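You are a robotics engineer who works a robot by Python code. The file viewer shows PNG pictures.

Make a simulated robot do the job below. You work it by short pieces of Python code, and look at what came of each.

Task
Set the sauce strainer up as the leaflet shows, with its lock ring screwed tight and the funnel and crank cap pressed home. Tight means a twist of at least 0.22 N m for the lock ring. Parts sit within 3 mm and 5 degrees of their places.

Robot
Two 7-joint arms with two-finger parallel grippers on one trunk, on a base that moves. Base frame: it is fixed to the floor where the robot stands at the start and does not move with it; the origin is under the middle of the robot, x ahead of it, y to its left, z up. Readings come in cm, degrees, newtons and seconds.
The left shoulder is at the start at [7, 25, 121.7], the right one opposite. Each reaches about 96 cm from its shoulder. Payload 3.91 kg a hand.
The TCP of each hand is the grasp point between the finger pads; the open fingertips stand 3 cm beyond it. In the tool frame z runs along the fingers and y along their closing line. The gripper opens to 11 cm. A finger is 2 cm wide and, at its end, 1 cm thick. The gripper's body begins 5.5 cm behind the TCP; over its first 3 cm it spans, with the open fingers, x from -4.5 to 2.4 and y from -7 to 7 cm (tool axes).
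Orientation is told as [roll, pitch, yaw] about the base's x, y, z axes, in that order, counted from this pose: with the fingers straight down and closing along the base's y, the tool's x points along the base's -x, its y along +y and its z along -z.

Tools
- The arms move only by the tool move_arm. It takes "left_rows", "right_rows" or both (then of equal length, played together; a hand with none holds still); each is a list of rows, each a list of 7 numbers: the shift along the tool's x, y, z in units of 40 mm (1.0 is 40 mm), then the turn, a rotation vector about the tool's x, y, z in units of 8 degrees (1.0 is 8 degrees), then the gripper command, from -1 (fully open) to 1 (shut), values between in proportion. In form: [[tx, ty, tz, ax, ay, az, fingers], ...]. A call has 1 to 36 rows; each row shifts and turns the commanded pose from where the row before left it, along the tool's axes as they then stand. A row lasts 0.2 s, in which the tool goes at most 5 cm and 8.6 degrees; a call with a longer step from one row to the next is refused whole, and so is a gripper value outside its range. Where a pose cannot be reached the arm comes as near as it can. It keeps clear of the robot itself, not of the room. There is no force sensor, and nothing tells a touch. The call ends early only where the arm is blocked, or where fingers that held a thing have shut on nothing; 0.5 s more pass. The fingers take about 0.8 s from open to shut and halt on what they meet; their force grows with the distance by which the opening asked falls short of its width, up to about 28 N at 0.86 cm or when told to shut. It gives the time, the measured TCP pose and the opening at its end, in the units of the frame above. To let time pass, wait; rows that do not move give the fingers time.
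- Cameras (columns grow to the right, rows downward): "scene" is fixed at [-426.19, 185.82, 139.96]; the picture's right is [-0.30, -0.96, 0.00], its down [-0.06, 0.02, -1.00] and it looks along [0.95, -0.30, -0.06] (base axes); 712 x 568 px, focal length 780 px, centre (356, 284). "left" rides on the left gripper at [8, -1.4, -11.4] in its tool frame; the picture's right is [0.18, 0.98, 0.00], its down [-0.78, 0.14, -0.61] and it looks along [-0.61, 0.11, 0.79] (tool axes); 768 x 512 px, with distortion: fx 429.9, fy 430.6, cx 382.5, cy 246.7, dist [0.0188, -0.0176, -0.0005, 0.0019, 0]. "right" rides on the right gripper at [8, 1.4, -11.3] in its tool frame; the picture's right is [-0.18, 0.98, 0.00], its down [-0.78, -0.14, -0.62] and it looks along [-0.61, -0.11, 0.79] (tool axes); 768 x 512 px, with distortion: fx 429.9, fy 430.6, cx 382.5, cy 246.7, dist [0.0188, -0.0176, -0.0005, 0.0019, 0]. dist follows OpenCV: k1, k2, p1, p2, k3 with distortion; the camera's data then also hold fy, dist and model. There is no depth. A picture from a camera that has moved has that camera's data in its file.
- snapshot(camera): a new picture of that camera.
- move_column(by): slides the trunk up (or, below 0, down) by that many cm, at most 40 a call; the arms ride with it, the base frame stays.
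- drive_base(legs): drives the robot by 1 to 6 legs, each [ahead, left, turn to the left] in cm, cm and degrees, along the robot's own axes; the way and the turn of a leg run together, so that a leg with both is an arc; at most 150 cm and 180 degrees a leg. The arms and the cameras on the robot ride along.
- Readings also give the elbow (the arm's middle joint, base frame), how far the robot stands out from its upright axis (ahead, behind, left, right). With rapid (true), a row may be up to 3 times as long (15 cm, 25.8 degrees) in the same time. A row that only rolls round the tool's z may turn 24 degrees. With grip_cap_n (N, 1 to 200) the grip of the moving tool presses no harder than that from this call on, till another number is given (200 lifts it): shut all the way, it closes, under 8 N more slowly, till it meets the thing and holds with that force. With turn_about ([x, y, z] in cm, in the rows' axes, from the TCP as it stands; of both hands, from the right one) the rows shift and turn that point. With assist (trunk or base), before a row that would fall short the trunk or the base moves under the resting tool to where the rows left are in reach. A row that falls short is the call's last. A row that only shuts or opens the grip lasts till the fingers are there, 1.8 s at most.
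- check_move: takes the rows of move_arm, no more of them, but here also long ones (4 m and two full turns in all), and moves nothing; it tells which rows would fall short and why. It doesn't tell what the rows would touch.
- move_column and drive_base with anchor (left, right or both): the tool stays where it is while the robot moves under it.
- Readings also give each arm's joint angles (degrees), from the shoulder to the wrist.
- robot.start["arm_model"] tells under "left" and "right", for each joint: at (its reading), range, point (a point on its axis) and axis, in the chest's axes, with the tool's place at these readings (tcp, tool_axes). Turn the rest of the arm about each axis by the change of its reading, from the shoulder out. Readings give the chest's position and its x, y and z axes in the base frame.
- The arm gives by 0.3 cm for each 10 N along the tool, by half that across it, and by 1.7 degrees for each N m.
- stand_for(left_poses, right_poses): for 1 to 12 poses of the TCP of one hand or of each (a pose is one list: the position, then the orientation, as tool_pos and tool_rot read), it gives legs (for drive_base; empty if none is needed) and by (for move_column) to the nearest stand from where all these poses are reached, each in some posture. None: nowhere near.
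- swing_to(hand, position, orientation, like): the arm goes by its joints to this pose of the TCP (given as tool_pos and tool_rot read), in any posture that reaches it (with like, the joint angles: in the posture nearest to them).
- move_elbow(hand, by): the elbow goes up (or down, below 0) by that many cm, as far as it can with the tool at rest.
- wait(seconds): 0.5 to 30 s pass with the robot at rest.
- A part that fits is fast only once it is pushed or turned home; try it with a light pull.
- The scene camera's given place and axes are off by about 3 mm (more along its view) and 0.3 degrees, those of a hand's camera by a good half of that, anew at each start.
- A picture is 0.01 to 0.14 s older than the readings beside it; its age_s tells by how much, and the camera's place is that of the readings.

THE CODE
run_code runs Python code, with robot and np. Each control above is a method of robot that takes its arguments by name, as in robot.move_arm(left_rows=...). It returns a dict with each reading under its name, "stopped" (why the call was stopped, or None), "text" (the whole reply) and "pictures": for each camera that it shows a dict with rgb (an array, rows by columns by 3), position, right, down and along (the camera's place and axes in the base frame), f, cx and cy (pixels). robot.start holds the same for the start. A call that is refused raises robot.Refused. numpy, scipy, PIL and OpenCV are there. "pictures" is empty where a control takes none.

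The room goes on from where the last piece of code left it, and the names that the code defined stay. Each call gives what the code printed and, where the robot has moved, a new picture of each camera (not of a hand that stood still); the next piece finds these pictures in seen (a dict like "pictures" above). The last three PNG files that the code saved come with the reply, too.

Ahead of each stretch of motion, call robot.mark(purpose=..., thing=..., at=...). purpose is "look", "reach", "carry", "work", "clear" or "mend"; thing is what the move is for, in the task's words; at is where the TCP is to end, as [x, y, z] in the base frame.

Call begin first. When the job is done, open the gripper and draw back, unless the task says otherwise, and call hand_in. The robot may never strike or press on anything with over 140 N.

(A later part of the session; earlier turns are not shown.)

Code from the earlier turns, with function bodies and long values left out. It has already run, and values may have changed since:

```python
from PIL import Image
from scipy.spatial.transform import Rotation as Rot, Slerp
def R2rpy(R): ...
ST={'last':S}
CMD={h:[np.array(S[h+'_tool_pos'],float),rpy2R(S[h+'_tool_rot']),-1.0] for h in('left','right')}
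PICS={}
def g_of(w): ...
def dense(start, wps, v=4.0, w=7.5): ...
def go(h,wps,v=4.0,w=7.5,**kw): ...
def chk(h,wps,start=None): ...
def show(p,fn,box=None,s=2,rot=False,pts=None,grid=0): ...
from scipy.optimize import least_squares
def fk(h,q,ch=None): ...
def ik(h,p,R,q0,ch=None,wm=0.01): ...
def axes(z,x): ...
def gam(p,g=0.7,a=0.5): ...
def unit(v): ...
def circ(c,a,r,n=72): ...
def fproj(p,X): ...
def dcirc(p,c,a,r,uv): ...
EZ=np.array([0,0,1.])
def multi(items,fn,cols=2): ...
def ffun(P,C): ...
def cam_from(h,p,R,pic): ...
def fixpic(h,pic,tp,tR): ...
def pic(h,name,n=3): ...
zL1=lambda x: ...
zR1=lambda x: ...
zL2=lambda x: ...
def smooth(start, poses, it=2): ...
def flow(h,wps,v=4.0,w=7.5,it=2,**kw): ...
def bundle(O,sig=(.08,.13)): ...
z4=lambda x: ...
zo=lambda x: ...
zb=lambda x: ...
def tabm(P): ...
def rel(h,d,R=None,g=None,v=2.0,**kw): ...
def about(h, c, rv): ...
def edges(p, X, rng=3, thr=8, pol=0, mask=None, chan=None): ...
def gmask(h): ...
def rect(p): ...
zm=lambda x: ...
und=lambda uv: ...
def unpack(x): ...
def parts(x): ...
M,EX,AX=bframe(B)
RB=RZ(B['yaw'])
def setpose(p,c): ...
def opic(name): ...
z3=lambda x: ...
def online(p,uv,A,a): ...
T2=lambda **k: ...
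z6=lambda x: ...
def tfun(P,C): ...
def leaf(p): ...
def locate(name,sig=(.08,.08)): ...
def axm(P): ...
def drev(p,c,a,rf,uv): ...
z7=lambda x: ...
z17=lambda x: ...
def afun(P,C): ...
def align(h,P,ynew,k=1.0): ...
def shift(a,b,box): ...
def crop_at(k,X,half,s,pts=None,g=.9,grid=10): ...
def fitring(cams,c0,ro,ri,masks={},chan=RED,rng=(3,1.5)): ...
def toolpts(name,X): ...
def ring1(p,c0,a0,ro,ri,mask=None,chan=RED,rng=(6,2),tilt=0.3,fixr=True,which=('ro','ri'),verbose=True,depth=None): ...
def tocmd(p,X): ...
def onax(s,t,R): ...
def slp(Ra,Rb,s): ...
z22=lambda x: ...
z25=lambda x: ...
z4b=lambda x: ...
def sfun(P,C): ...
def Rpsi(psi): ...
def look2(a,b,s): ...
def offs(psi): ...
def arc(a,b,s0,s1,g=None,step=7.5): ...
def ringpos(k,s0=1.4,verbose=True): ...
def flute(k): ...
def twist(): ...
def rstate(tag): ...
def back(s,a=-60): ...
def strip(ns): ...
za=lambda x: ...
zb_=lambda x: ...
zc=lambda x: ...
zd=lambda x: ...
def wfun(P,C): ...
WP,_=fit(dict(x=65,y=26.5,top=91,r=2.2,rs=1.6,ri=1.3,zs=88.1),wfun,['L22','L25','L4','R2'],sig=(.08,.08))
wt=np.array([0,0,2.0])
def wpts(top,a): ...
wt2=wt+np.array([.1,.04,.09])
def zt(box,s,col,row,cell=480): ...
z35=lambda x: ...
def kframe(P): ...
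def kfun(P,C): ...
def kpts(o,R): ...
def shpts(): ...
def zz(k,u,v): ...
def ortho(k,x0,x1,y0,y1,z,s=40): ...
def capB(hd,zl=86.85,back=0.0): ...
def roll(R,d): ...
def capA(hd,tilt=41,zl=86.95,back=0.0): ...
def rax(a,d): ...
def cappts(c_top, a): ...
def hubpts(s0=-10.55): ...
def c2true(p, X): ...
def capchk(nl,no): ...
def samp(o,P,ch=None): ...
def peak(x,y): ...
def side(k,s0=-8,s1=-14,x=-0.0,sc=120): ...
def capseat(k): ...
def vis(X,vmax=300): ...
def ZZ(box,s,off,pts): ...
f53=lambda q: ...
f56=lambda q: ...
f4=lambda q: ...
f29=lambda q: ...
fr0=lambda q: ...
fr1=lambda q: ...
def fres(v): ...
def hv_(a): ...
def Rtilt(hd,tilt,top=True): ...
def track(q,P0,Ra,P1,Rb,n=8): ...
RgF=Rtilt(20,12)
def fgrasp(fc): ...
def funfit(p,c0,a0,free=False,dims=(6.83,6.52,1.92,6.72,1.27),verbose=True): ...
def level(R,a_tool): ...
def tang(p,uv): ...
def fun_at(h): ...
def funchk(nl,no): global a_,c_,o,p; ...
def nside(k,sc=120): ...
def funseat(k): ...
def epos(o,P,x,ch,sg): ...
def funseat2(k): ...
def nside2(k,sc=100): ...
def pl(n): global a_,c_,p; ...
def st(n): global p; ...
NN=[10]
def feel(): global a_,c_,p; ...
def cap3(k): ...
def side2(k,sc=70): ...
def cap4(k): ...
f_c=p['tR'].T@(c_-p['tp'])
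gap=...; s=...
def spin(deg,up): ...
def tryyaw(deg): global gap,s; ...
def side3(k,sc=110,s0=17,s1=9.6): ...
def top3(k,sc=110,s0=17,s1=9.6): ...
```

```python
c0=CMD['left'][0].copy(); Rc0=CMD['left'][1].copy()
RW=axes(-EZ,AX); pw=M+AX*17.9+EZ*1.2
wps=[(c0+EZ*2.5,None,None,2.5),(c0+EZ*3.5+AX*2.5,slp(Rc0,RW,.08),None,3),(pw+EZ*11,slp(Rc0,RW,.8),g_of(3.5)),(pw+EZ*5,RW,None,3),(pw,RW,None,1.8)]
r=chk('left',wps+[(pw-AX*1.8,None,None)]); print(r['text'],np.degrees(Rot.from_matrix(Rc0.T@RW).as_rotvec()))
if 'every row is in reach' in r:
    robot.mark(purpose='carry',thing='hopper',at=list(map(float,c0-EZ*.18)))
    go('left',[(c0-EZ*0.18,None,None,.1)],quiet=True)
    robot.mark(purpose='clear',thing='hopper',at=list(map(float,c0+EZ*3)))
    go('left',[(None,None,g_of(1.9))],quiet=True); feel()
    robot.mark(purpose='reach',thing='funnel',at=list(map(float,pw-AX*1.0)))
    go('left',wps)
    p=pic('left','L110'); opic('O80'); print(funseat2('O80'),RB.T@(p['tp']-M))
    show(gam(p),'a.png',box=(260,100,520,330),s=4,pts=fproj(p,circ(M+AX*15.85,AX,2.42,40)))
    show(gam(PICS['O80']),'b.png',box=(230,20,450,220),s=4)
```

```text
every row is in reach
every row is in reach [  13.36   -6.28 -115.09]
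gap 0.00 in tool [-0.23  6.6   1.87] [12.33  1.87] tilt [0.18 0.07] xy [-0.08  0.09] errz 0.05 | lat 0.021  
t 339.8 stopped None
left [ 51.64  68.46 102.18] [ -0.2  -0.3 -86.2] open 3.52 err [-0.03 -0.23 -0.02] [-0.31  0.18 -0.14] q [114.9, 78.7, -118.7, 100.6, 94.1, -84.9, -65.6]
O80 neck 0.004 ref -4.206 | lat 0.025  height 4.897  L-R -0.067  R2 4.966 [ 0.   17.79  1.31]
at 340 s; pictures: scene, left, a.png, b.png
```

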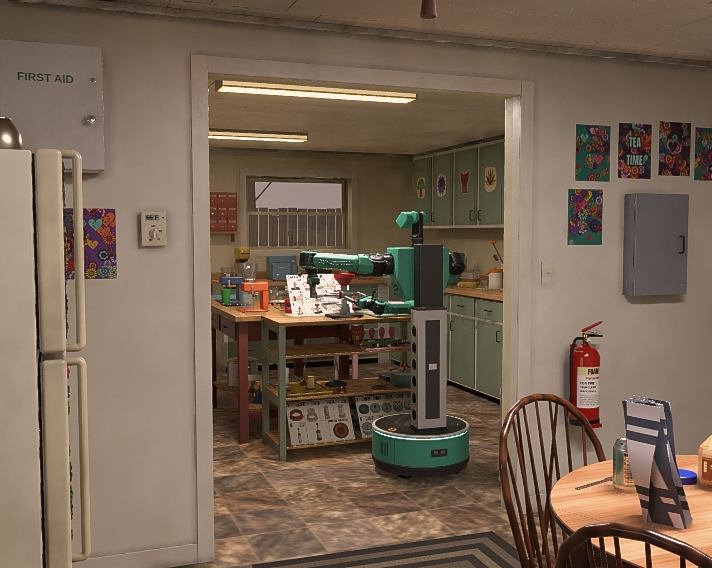

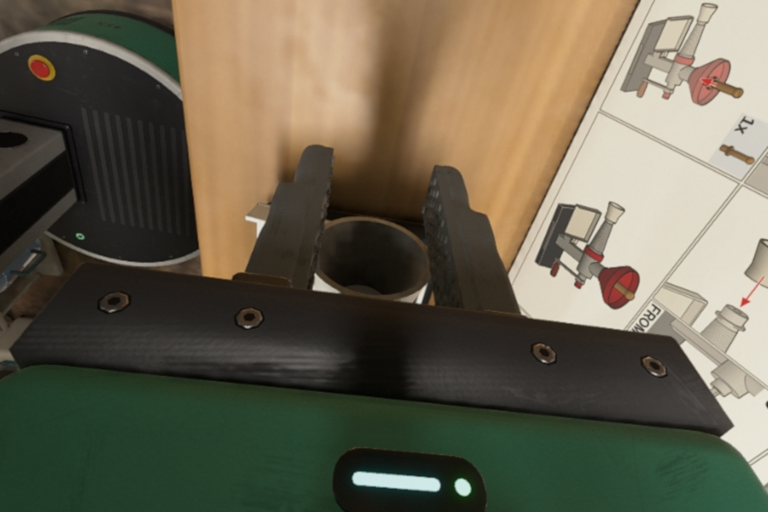

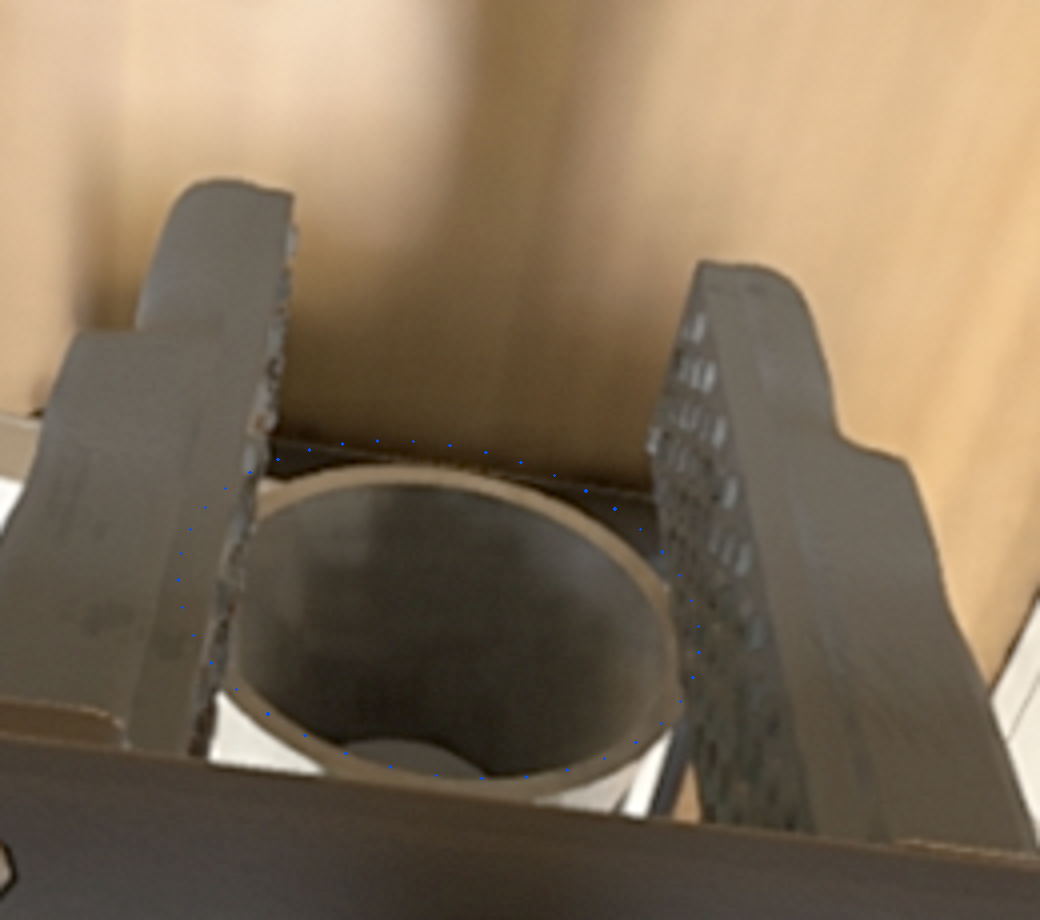

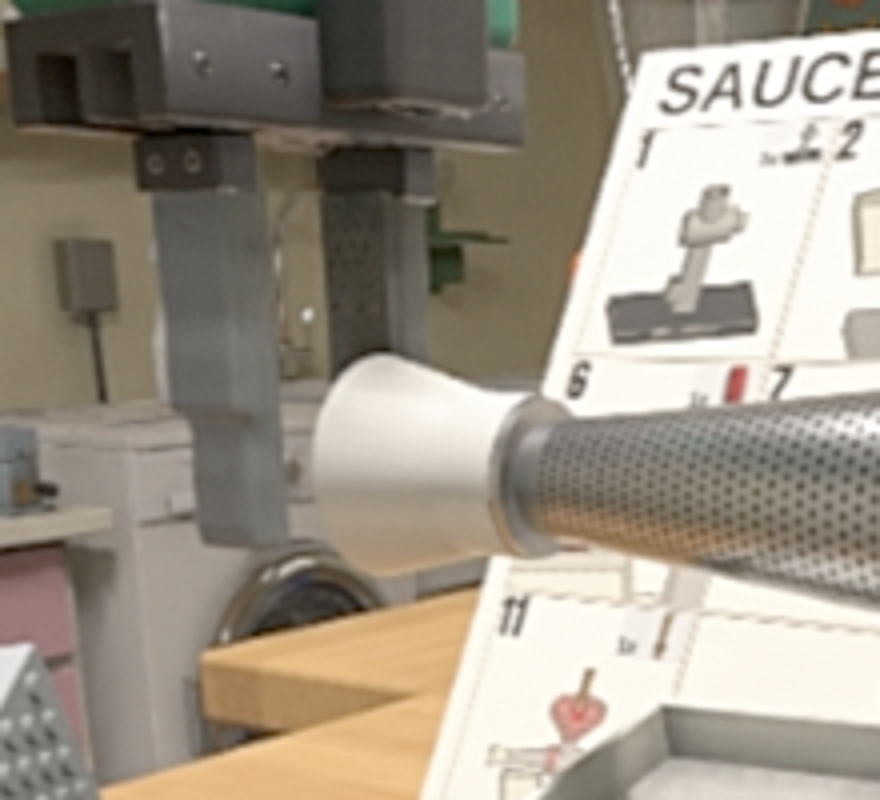

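```python
def wseat(k):
    o=PICS[k]; Gc=(0,1,0)
    def ax(s0,zs,sg,w=.25):
        s=np.arange(s0-w,s0+w,.005); return epos(o,M+s[:,None,None]*AX+np.array(zs)[None,:,None]*EZ,s,Gc,sg)
    a=ax(12.53,np.linspace(.2,.6,8),1,w=.15); ring=ax(2.2,np.linspace(-.3,.3,8),1,w=.6)
    z=np.arange(1.6,2.6,.005); ss=np.linspace(13.2,14.6,20)
    top=epos(o,M+ss[None,:,None]*AX+(z[:,None]+(ss-13.9)[None]*.27)[:,:,None]*EZ,z,Gc,-1)
    return '%s base %.3f ring %.3f diff %.3f top %.3f'%(k,a,ring,a-ring,top)
robot.mark(purpose='work',thing='funnel',at=list(map(float,pw-AX*1.2)))
go('left',[(pw-AX*1.0-EZ*.1,None,None,.5),(pw-AX*1.4-EZ*.1,None,None,.2)],quiet=True)
p=pic('left','L111'); opic('O81'); print(RB.T@(p['tp']-M),RB.T@(CMD['left'][0]-M))
s_=(p['tp']-M)@AX
go('left',[(M+AX*(s_-0.62)+EZ*1.1,None,None,.2),(None,None,None)],quiet=True)
p=pic('left','L112'); opic('O82'); print(RB.T@(p['tp']-M),RB.T@(CMD['left'][0]-M))
for k in ('O31','O33','O80','O81','O82'): print(wseat(k),funseat2(k)[:16])
Image.fromarray(np.vstack([np.hstack([side3('O80'),side3('O81')]),np.hstack([side3('O82'),side3('O31')])])).save('a.png')
```

```text
[-0.21 16.56  1.08] [ 0.  16.5  1.1]
[-0.12 16.62  1.04] [-0.   15.94  1.1 ]
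O31 base 12.450 ring 2.228 diff 10.222 top 2.061 O31 neck -0.006 
O33 base 12.454 ring 2.248 diff 10.206 top 2.029 O33 neck 0.011 r
O80 base 12.464 ring 2.253 diff 10.211 top 2.047 O80 neck 0.004 r
O81 base 12.414 ring 2.163 diff 10.251 top 2.079 O81 neck -0.066 
O82 base 12.395 ring 2.044 diff 10.351 top 2.155 O82 neck -0.191
at 342 s; pictures: scene, left, a.png
```

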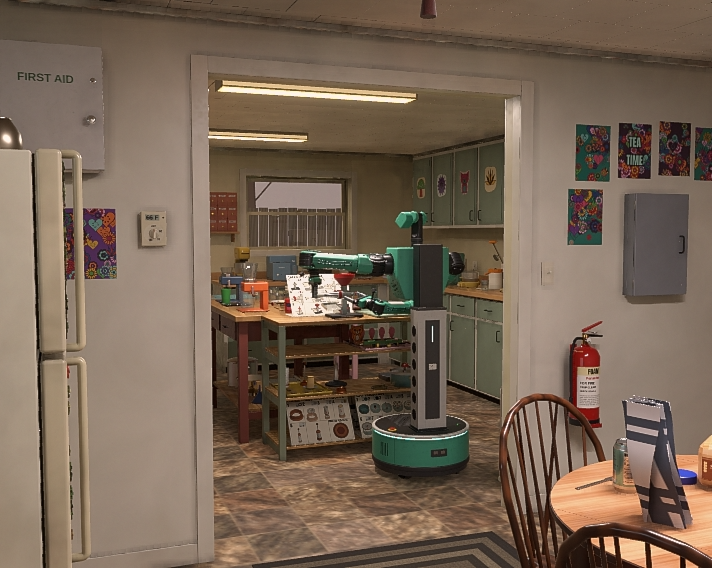

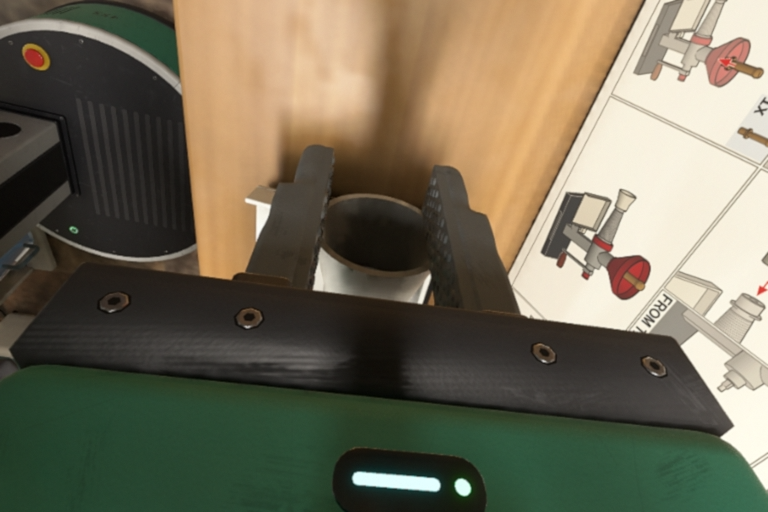

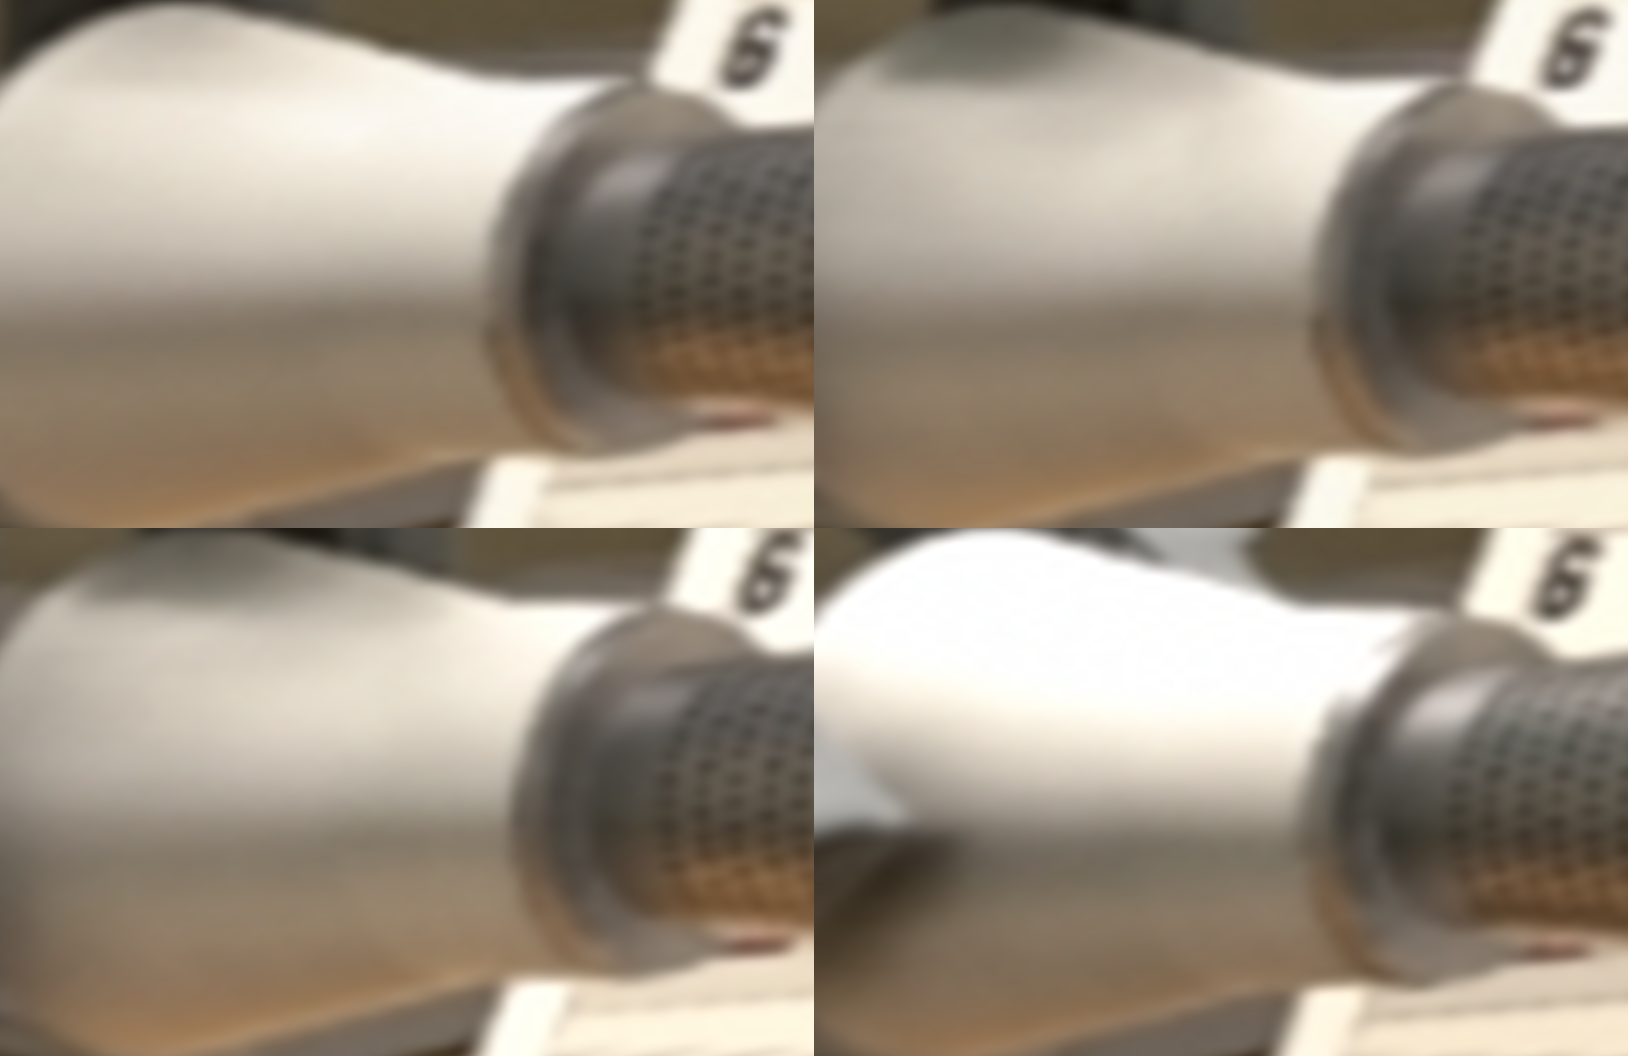

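```python
ptop=np.array([67.85,-4.31,99.0]); RgP=Rtilt(15,12)
pgP=ptop-EZ*0.9-RgP[:,2]*1.5; pre=pgP+EZ*4.2
c0=CMD['left'][0].copy()
w1=[(c0+AX*0.8,None,None,.4),(c0+AX*1.8,None,None,1.0)]
w2=[(c0+AX*2.2+EZ*7,None,None,3.5),(np.array([56,62,120.]),slp(RW,RgP,.3),g_of(5.0)),(np.array([62,40,122.]),slp(RW,RgP,.75),None),(np.array([66,8,112.]),RgP,None),(pre+EZ*2,RgP,None,3),(pre,RgP,None,2)]
q=np.array(ST['last']['left_joint angles']); out=[]
for P_ in dense(CMD['left'],w1+w2):
    q,e=ik('left',P_[0],P_[1],q); J_=fk('left',q)[2]; out.append((J_[3].round().tolist(),round(float(e),1)))
print(out[::3],q,len(out))
r=chk('left',w1+w2); print(r['text'])
```

```text
[([17.0, 80.0, 121.0], 0.0), ([16.0, 80.0, 121.0], 0.0), ([18.0, 79.0, 124.0], 0.0), ([23.0, 77.0, 130.0], 0.0), ([29.0, 73.0, 133.0], 0.0), ([35.0, 66.0, 136.0], 0.0), ([40.0, 59.0, 136.0], 0.0), ([44.0, 50.0, 134.0], 0.0), ([46.0, 40.0, 131.0], 0.0), ([46.0, 32.0, 127.0], 0.0), ([44.0, 26.0, 122.0], 0.0)] [  91.4   -19.49  -91.68   41.25   80.78  -86.84 -103.96] 31
every row is in reach
every row is in reach
at 342 s; pictures: scene
```

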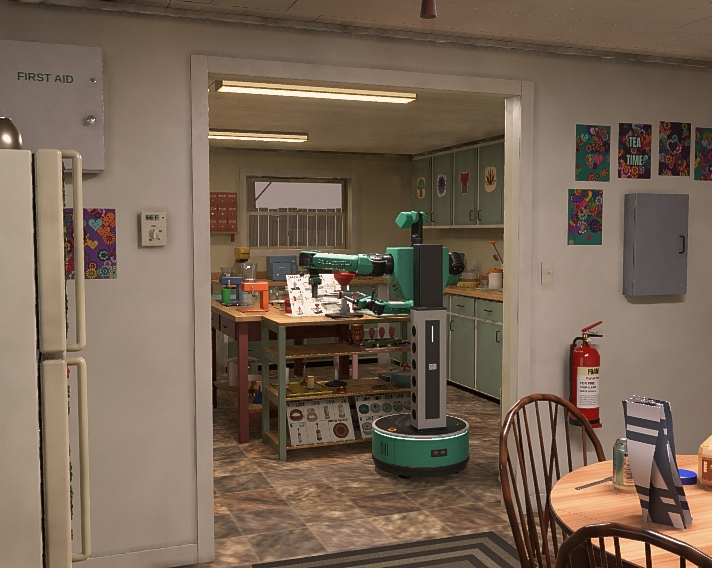

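```python
robot.mark(purpose='clear',thing='funnel',at=list(map(float,c0+AX*1.8)))
go('left',w1,quiet=True)
robot.mark(purpose='reach',thing='pusher',at=list(map(float,pgP)))
flow('left',w2)
p=pic('left','L113'); opic('O83'); print(wseat('O83'),funseat2('O83'),ST['last']['left_elbow'])
def pupts(t,a=EZ): return np.vstack([circ(t,a,1.0,24),circ(t-a*.9,a,1.3,24),circ(t-a*9.07,a,1.9,30)])
uv=np.array(fproj(p,ptop)).ravel(); u0,v0=int(uv[0]-90),int(max(0,uv[1]-110)); print(u0,v0)
show(gam(p),'a.png',box=(u0,v0,u0+180,v0+180),s=5,pts=fproj(p,pupts(ptop)))
Image.fromarray(np.hstack([side3('O33'),side3('O83')])).save('b.png')
```

```text
t 349.6 stopped None
left [ 67.17  -4.56 104.03] [   0.5   11.8 -164.9] open 5.02 err [-0.38 -0.17  0.26] [-0.52  0.07 -0.  ] q [99.3, -18.2, -106.0, 46.2, 97.8, -79.7, -101.2]
O83 base 12.563 ring 2.394 diff 10.168 top 1.952 O83 neck 0.130 ref -4.198 | lat 0.035  height 4.843  L-R -0.098  R2 4.922 [43.95, 26.28, 126.96]
286 52
at 350 s; pictures: scene, left, a.png, b.png
```

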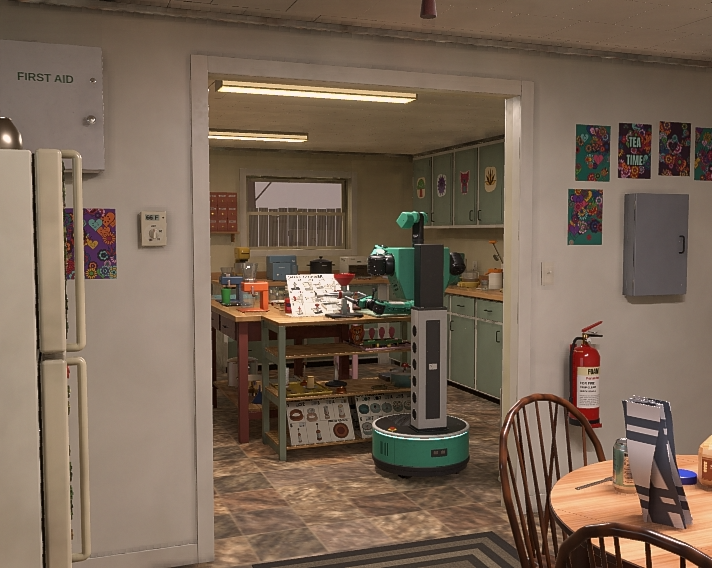

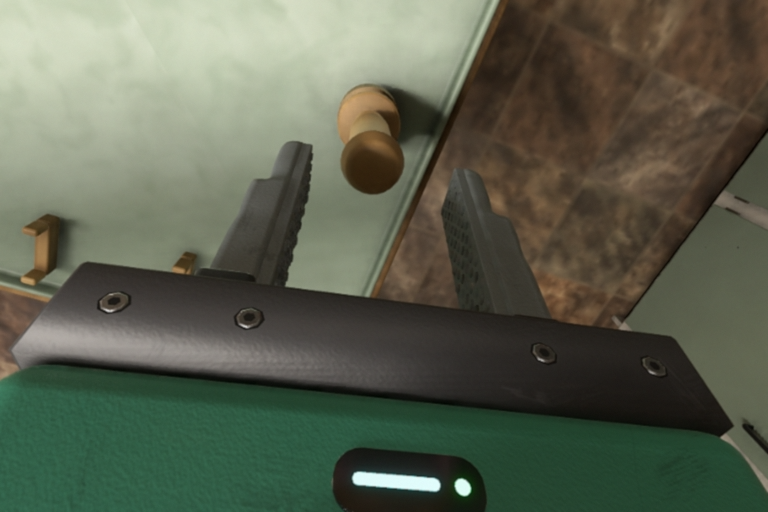

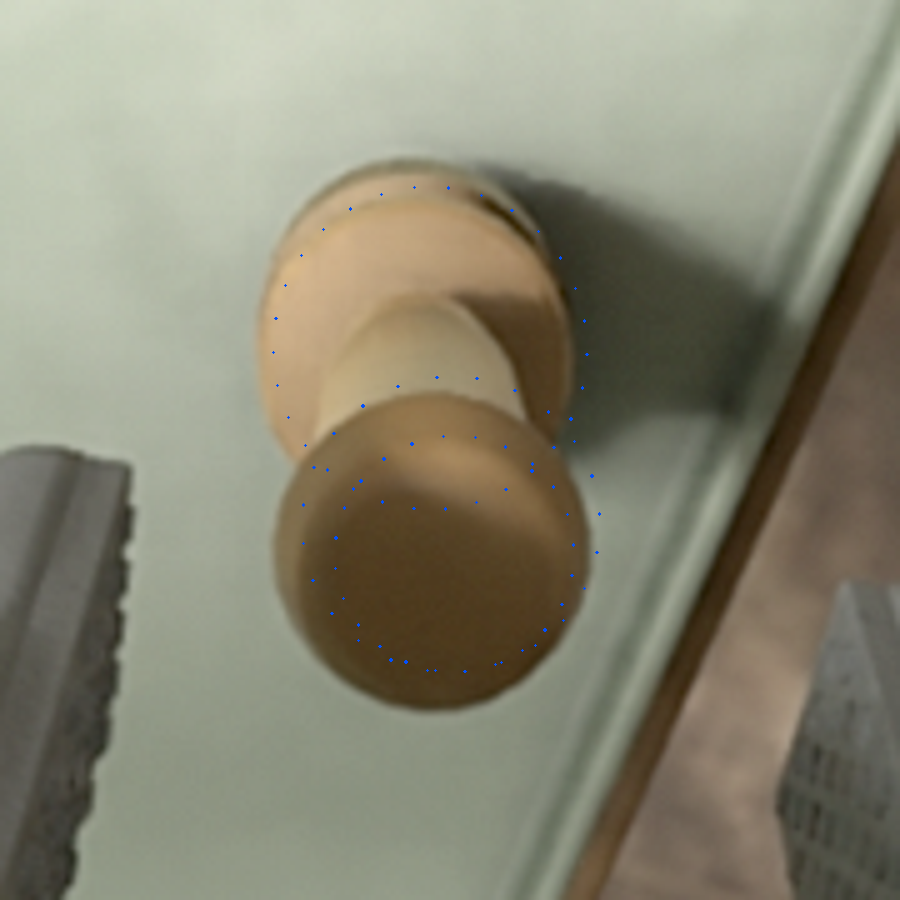

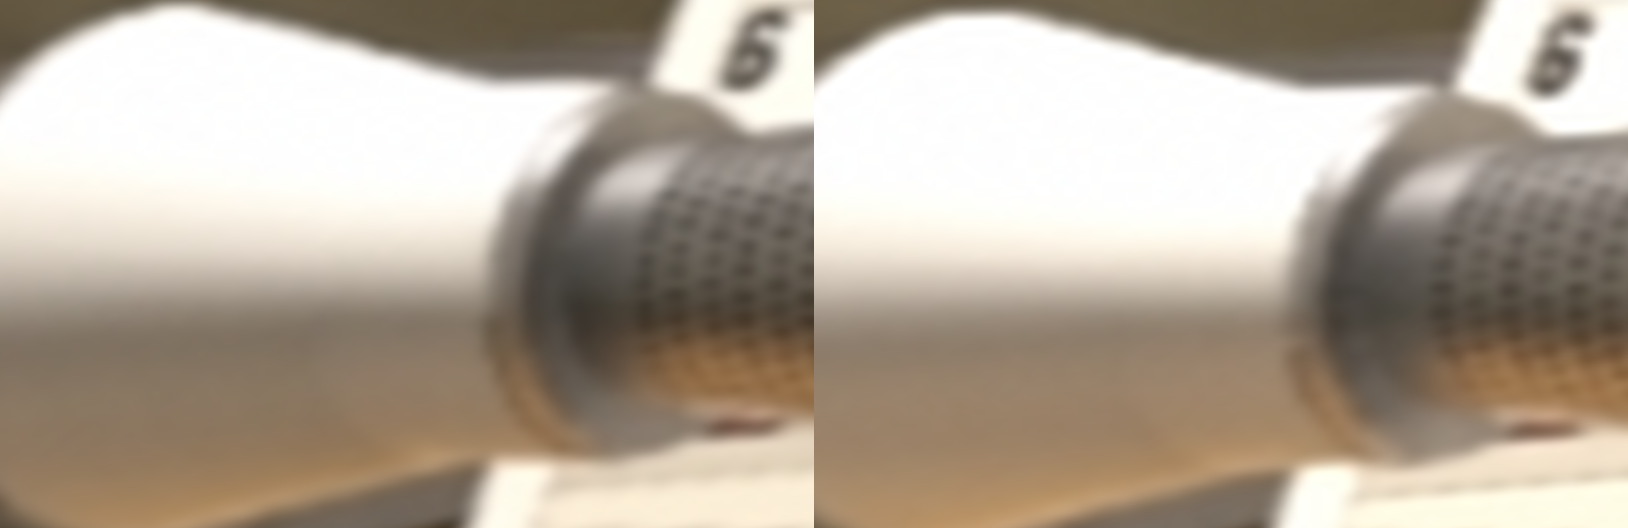

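```python
f113=lambda q:ZZ((286,52),5,(0,0),q)
PO=[('L113','col',f113([(257,350),(290,250),(415,197),(520,237),(573,350),(275,430)])),
('R0','col',fr0([(80,215),(110,170),(165,153),(220,172),(243,220),(228,262)])),('R1','col',fr1([(930,210),(960,170),(1010,160),(1065,183),(1088,230),(1060,280)])),
('L113','kb',f113([(432,391),(340,420),(285,490),(520,422)])),('L113','kt',f113([(435,712),(340,682),(540,670),(590,565)])),
('R0','kb',fr0([(188,385),(140,402),(122,440),(245,408),(260,440)])),('R1','kb',fr1([(935,393),(890,412),(980,412),(1000,450)])),
('R0','kt',fr0([(190,518),(145,502),(235,500)])),('R1','kt',fr1([(930,519),(885,500),(975,502)]))]
def pres(v):
    x,y,zc,rc_,zb,zt,rk=v; D=dict(col=(zc,rc_),kb=(zb,rk),kt=(zt,rk))
    return np.concatenate([np.ravel(dcirc(PICS[k],np.array([x,y,D[n_][0]]),EZ,D[n_][1],uv))*(1 if k[0]=='L' else .6) for k,n_,uv in PO])
sol=least_squares(pres,[67.8,-4.2,89.9,1.9,97.9,98.7,1.35]); print(sol.x,np.sqrt(np.mean(sol.fun**2)))
PU=sol.x.copy()
if np.sqrt(np.mean(sol.fun**2))<1.5:
    kc=np.array([PU[0],PU[1],(PU[4]+PU[5])/2]); pgP=kc-RgP[:,2]*1.5
    CMD['left'][0]=p['tp'].copy();CMD['left'][1]=p['tR'].copy()
    go('left',[(pgP,RgP,None,1.5)])
    p=pic('left','L114'); print(p['tR'].T@(kc-p['tp']))
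    go('left',[(None,None,1.0)],grip_cap_n=200)
    p=pic('left','L115')
    def pupts(kc,a=EZ): return np.vstack([circ(kc+a*(PU[5]-PU[4])/2,a,PU[6],24),circ(kc-a*(PU[5]-PU[4])/2,a,PU[6],24),circ(kc-a*((PU[4]+PU[5])/2-PU[2]),a,PU[3],30)])
    multi([(gam(PICS[k]),(300,70,460,260),5,fproj(PICS[k],pupts(kc)),0) for k in('L114','L115')],'a.png',2)
```

```text
[67.73 -4.16 90.21  1.89 98.37 99.1   1.29] 0.45022163926529946
t 350.8 stopped None
left [ 67.35  -4.2  100.16] [   0.1   12.  -165. ] open 5.02 err [-0.08  0.04 -0.04] [-0.09 -0.03 -0.02] q [96.6, -18.6, -109.1, 45.9, 97.3, -76.8, -100.8]
[0.03 0.09 1.47]
t 351.3 stopped None
left [ 67.56  -4.11 100.15] [   0.1   12.  -165. ] open 2.55 err [ 0.13  0.13 -0.05] [-0.09 -0.03 -0.02] q [96.5, -18.6, -109.0, 45.6, 97.3, -76.9, -101.1]
at 351 s; pictures: scene, left, a.png
```

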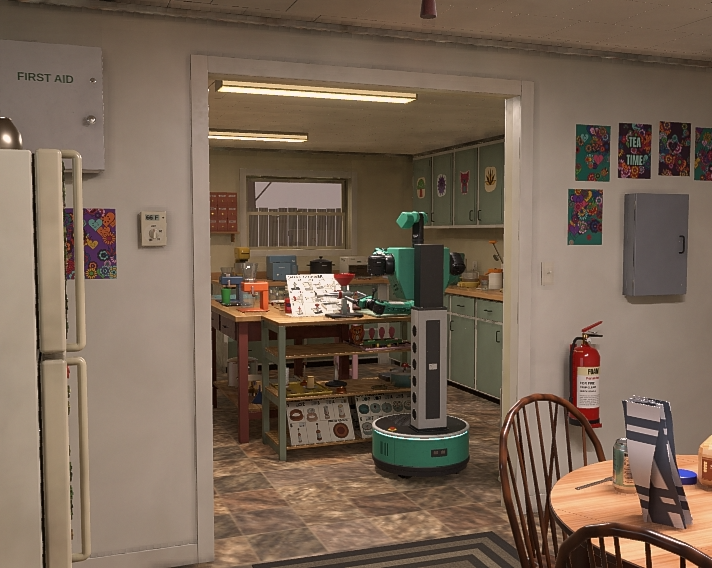

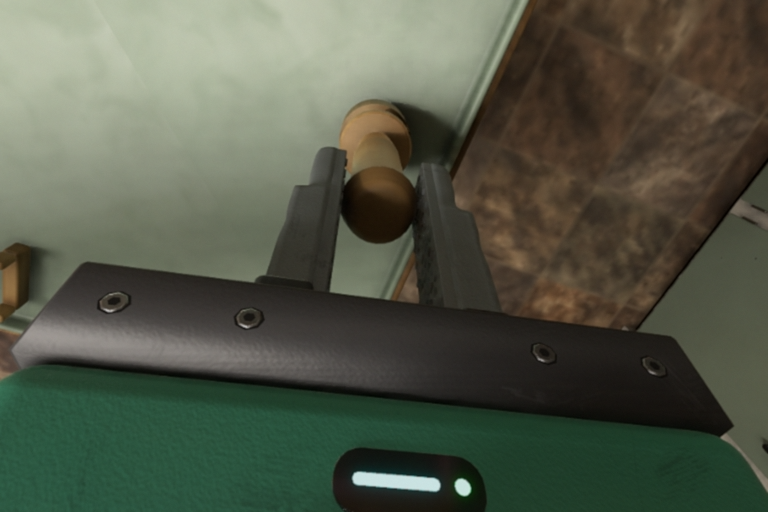

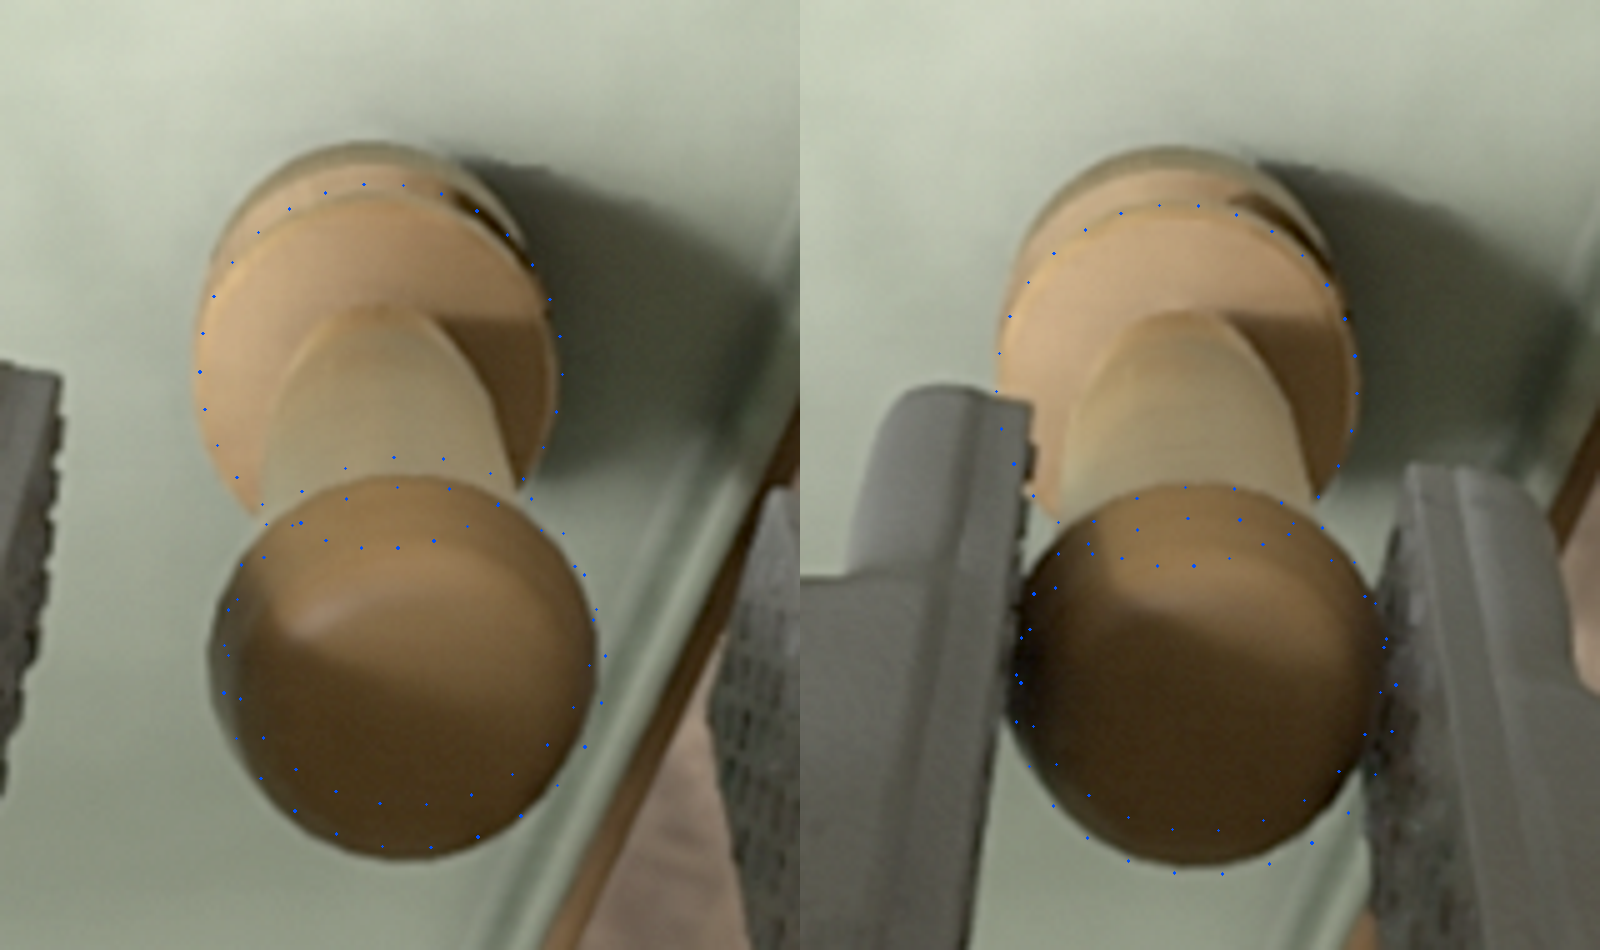

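```python
k_t=(PICS['L114']['tR'].T@(kc-PICS['L114']['tp'])+p['tR'].T@(kc-p['tp']))/2; k_t[1]=0; k_a=p['tR'].T@EZ; print(k_t)
PL=kc[2]-86.47
RpP=level(RgF,k_a)
HC=np.array([53.18,47.43,106.92])
def pu_at(h): return HC+EZ*(h+PL)-RpP@k_t
w1=[(pgP+EZ*3,None,None,1.2)]
w2=[(pgP+EZ*9+np.array([-.5,2,0]),None,None,3),(np.array([60,24,128.]),RpP,None),(pu_at(11)+np.array([1.5,-6,0]),RpP,None),(pu_at(9),RpP,None,3),(pu_at(4),RpP,None,2.5),(pu_at(1.5),RpP,None,1.2)]
r=chk('left',w1+w2); print(r['text'])
if 'every row is in reach' in r:
    robot.mark(purpose='carry',thing='pusher',at=list(map(float,pu_at(-3.0))))
    flow('left',w1+w2)
    p=pic('left','L116'); opic('O84'); print(funseat2('O84'))
    kk=p['tp']+p['tR']@k_t; print(kk-HC)
    show(gam(p),'a.png',box=(290,40,470,260),s=5,pts=fproj(p,np.vstack([pupts(kk,p['tR']@k_a),circ(HC,EZ,2.05,40)])))
```

```text
[-0.08  0.    1.44]
every row is in reach
every row is in reach
t 358.1 stopped None
left [ 53.2   47.24 122.43] [   0.    11.8 -160.3] open 2.55 err [ 0.23 -0.11  0.32] [-0.    0.23 -0.3 ] q [125.0, 58.3, -102.4, 111.5, 101.8, -96.2, -108.7]
O84 neck 0.005 ref -4.167 | lat 0.023  height 4.849  L-R -0.079  R2 4.922
[ 0.27 -0.08 14.09]
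at 358 s; pictures: scene, left, a.png
```

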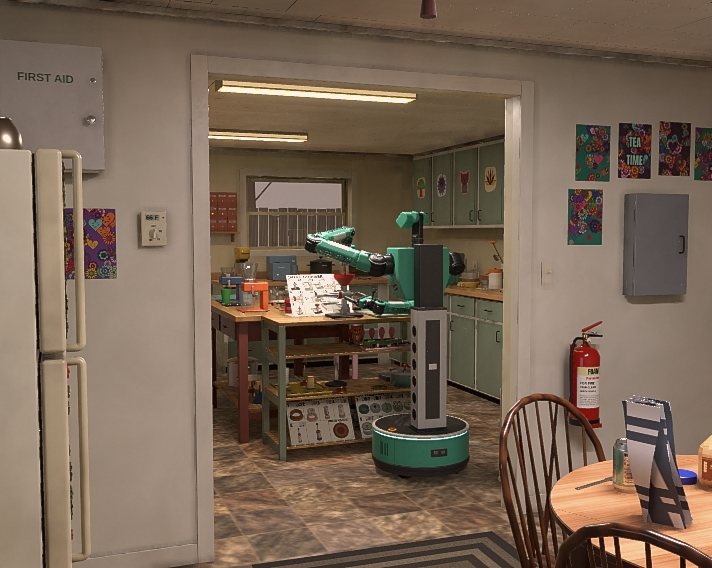

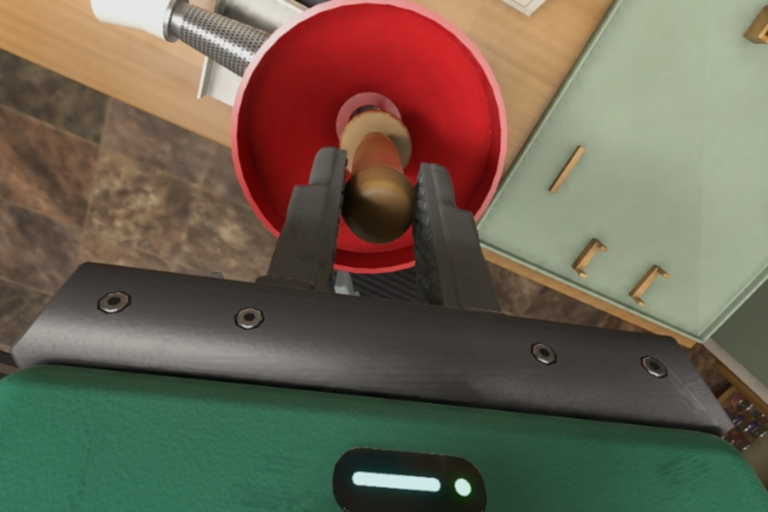

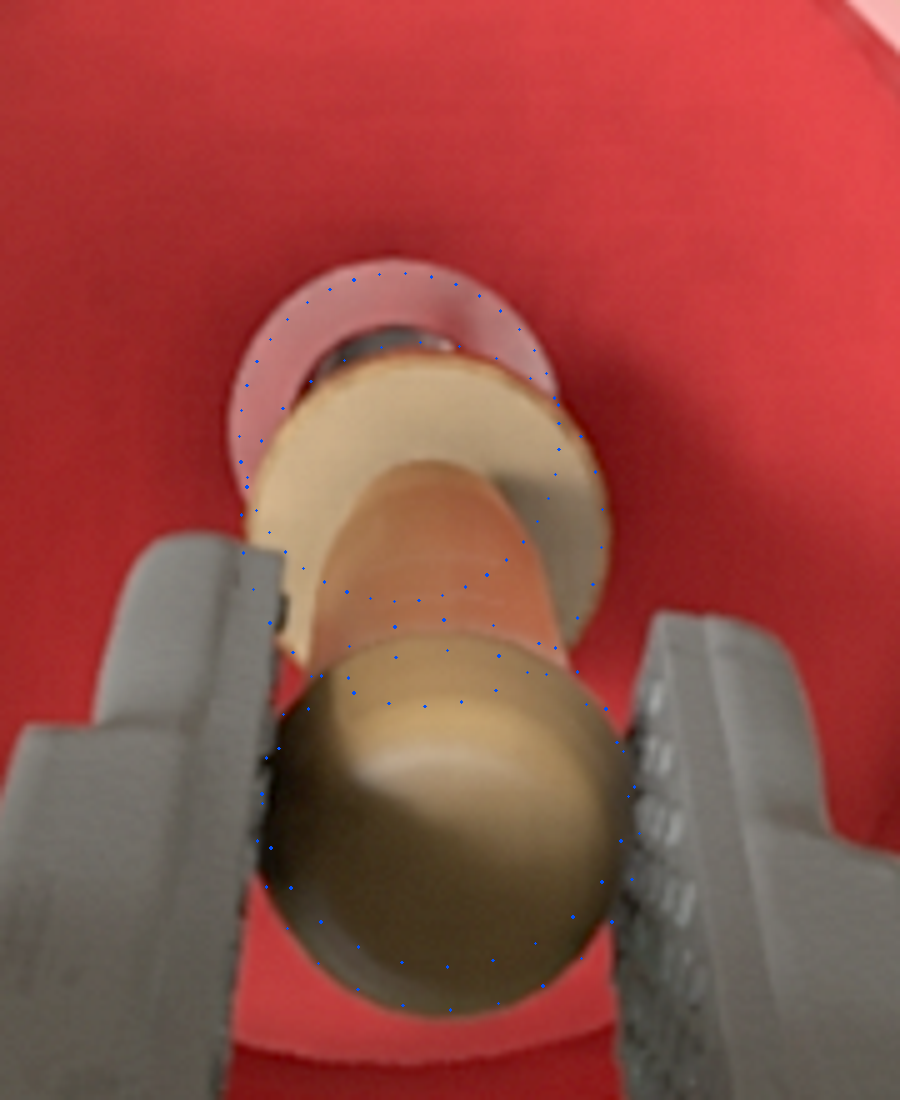

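```python
f116=lambda q:ZZ((290,40),5,(0,0),q)
def cfit(p,z,r,uv,c0):
    so=least_squares(lambda v:np.ravel(dcirc(p,np.array([v[0],v[1],z]),EZ,r,uv)),c0[:2]); return np.array([so.x[0],so.x[1],z])
dzc=(PU[4]+PU[5])/2-PU[2]
colc=cfit(p,kk[2]-dzc,1.9,f116([(246,520),(290,412),(425,355),(550,400),(611,535),(590,620)]),kk)
knc=cfit(p,kk[2],1.33,f116([(445,632),(259,820),(634,810),(450,1018),(320,690),(580,690),(320,960),(580,960)]),kk)
flc=cfit(p,106.92,2.08,f116([(228,420),(270,312),(395,259),(505,303),(556,390),(240,485)]),HC)
aP=unit(knc-colc); tip=colc-aP*(PU[2]-86.47); print(colc,knc,flc,np.degrees(aP[:2]),tip-flc)
t_t=p['tR'].T@(tip-p['tp']); k_a=p['tR'].T@aP
CMD['left'][0]=p['tp'].copy();CMD['left'][1]=p['tR'].copy(); RpP=level(p['tR'],k_a)
go('left',[(flc+EZ*0.5-RpP@t_t,RpP,None,.6)])
p=pic('left','L117')
tip=p['tp']+p['tR']@t_t; print(tip-flc,np.degrees((p['tR']@k_a)[:2]))
show(gam(p),'a.png',box=(290,40,470,260),s=5,pts=fproj(p,circ(np.array([tip[0],tip[1],106.92]),EZ,2.08,40)))
```

```text
[ 53.36  47.24 112.48] [ 53.36  47.29 121.01] [ 53.28  47.58 106.92] [0.02 0.31] [ 0.08 -0.36  1.82]
t 358.9 stopped None
left [ 52.96  47.51 121.07] [  -0.4   12.2 -160.3] open 2.55 err [-0.19 -0.04 -0.05] [ 0.18 -0.14  0.05] q [124.0, 59.3, -102.8, 112.9, 100.3, -95.4, -108.4]
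[-0.19  0.08  0.42] [-0.12 -0.17]
at 359 s; pictures: scene, left, a.png
```

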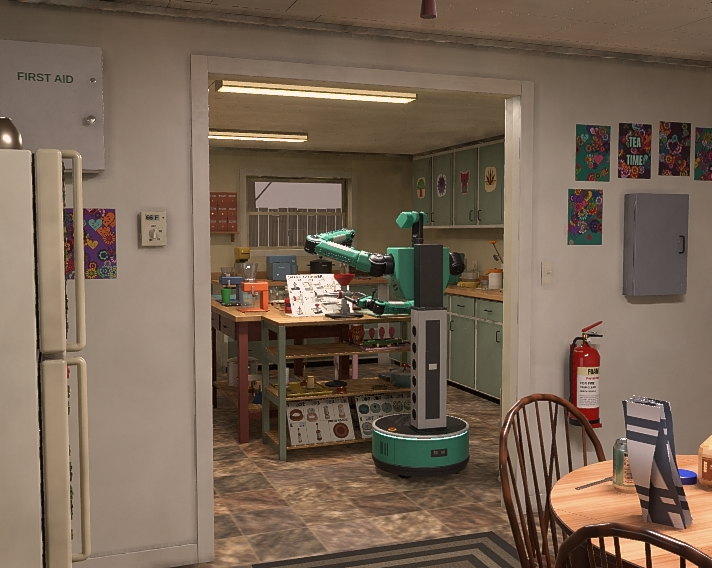

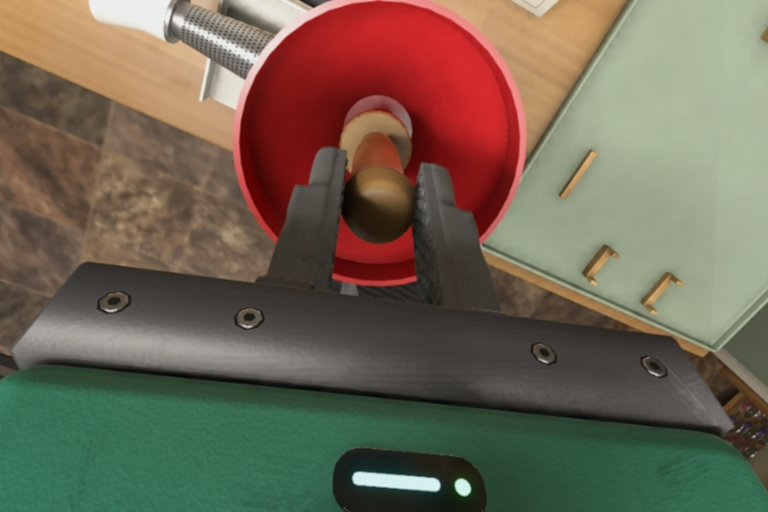

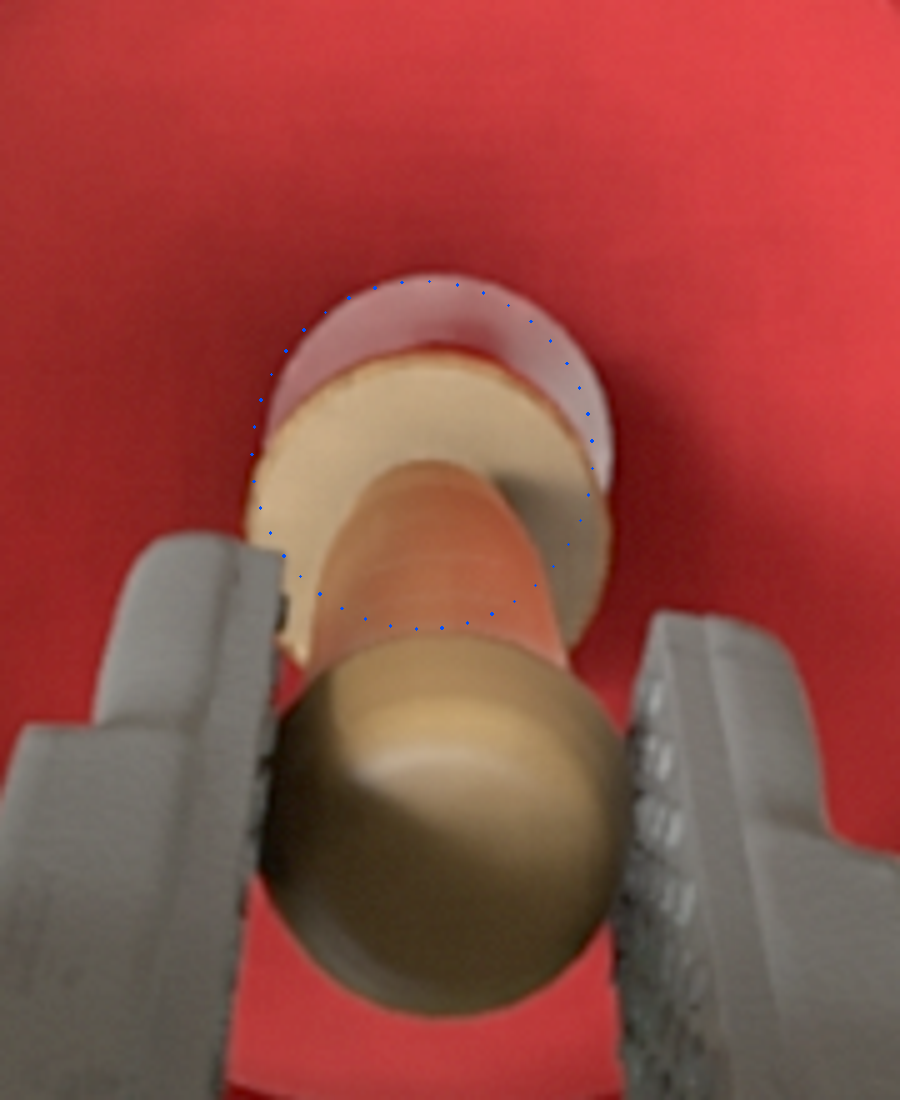

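```python
fl2=cfit(p,106.92,2.08,f116([(266,440),(312,330),(438,274),(560,330),(613,450)]),HC); d=fl2-tip; d[2]=0; print(d)
c0=CMD['left'][0]+d*0.9
go('left',[(c0-EZ*.1,None,None),(c0-EZ*.8,None,None,.24)])
p=pic('left','L118'); tip=p['tp']+p['tR']@t_t; print(tip-fl2,p['tp']-CMD['left'][0])
if (p['tp']-CMD['left'][0])[2]<0.15:
    go('left',[(CMD['left'][0]-EZ*2.2,None,None,.6)])
    p=pic('left','L119'); tip=p['tp']+p['tR']@t_t; print(tip-fl2,p['tp']-CMD['left'][0])
show(gam(p),'a.png',box=(290,40,470,260),s=4,pts=fproj(p,circ(np.array([tip[0],tip[1],106.92]),EZ,2.08,40)))
```

```text
[ 0.16 -0.13  0.  ]
t 360.1 stopped None
left [ 53.16  47.44 120.26] [  -0.4   12.2 -160.3] open 2.55 err [-0.14  0.   -0.06] [ 0.18 -0.14  0.05] q [124.3, 59.2, -104.5, 113.2, 99.9, -93.9, -108.3]
[ 0.09  0.07 -0.46] [-0.12  0.09 -0.16]
t 361.2 stopped None
left [ 53.13  47.47 117.89] [  -0.4   12.2 -160.3] open 2.55 err [-0.17  0.03 -0.23] [ 0.18 -0.14  0.05] q [122.3, 59.9, -105.1, 114.8, 97.9, -92.2, -107.4]
[ 0.02  0.06 -2.67] [-0.18  0.08 -0.17]
at 361 s; pictures: scene, left, a.png
```

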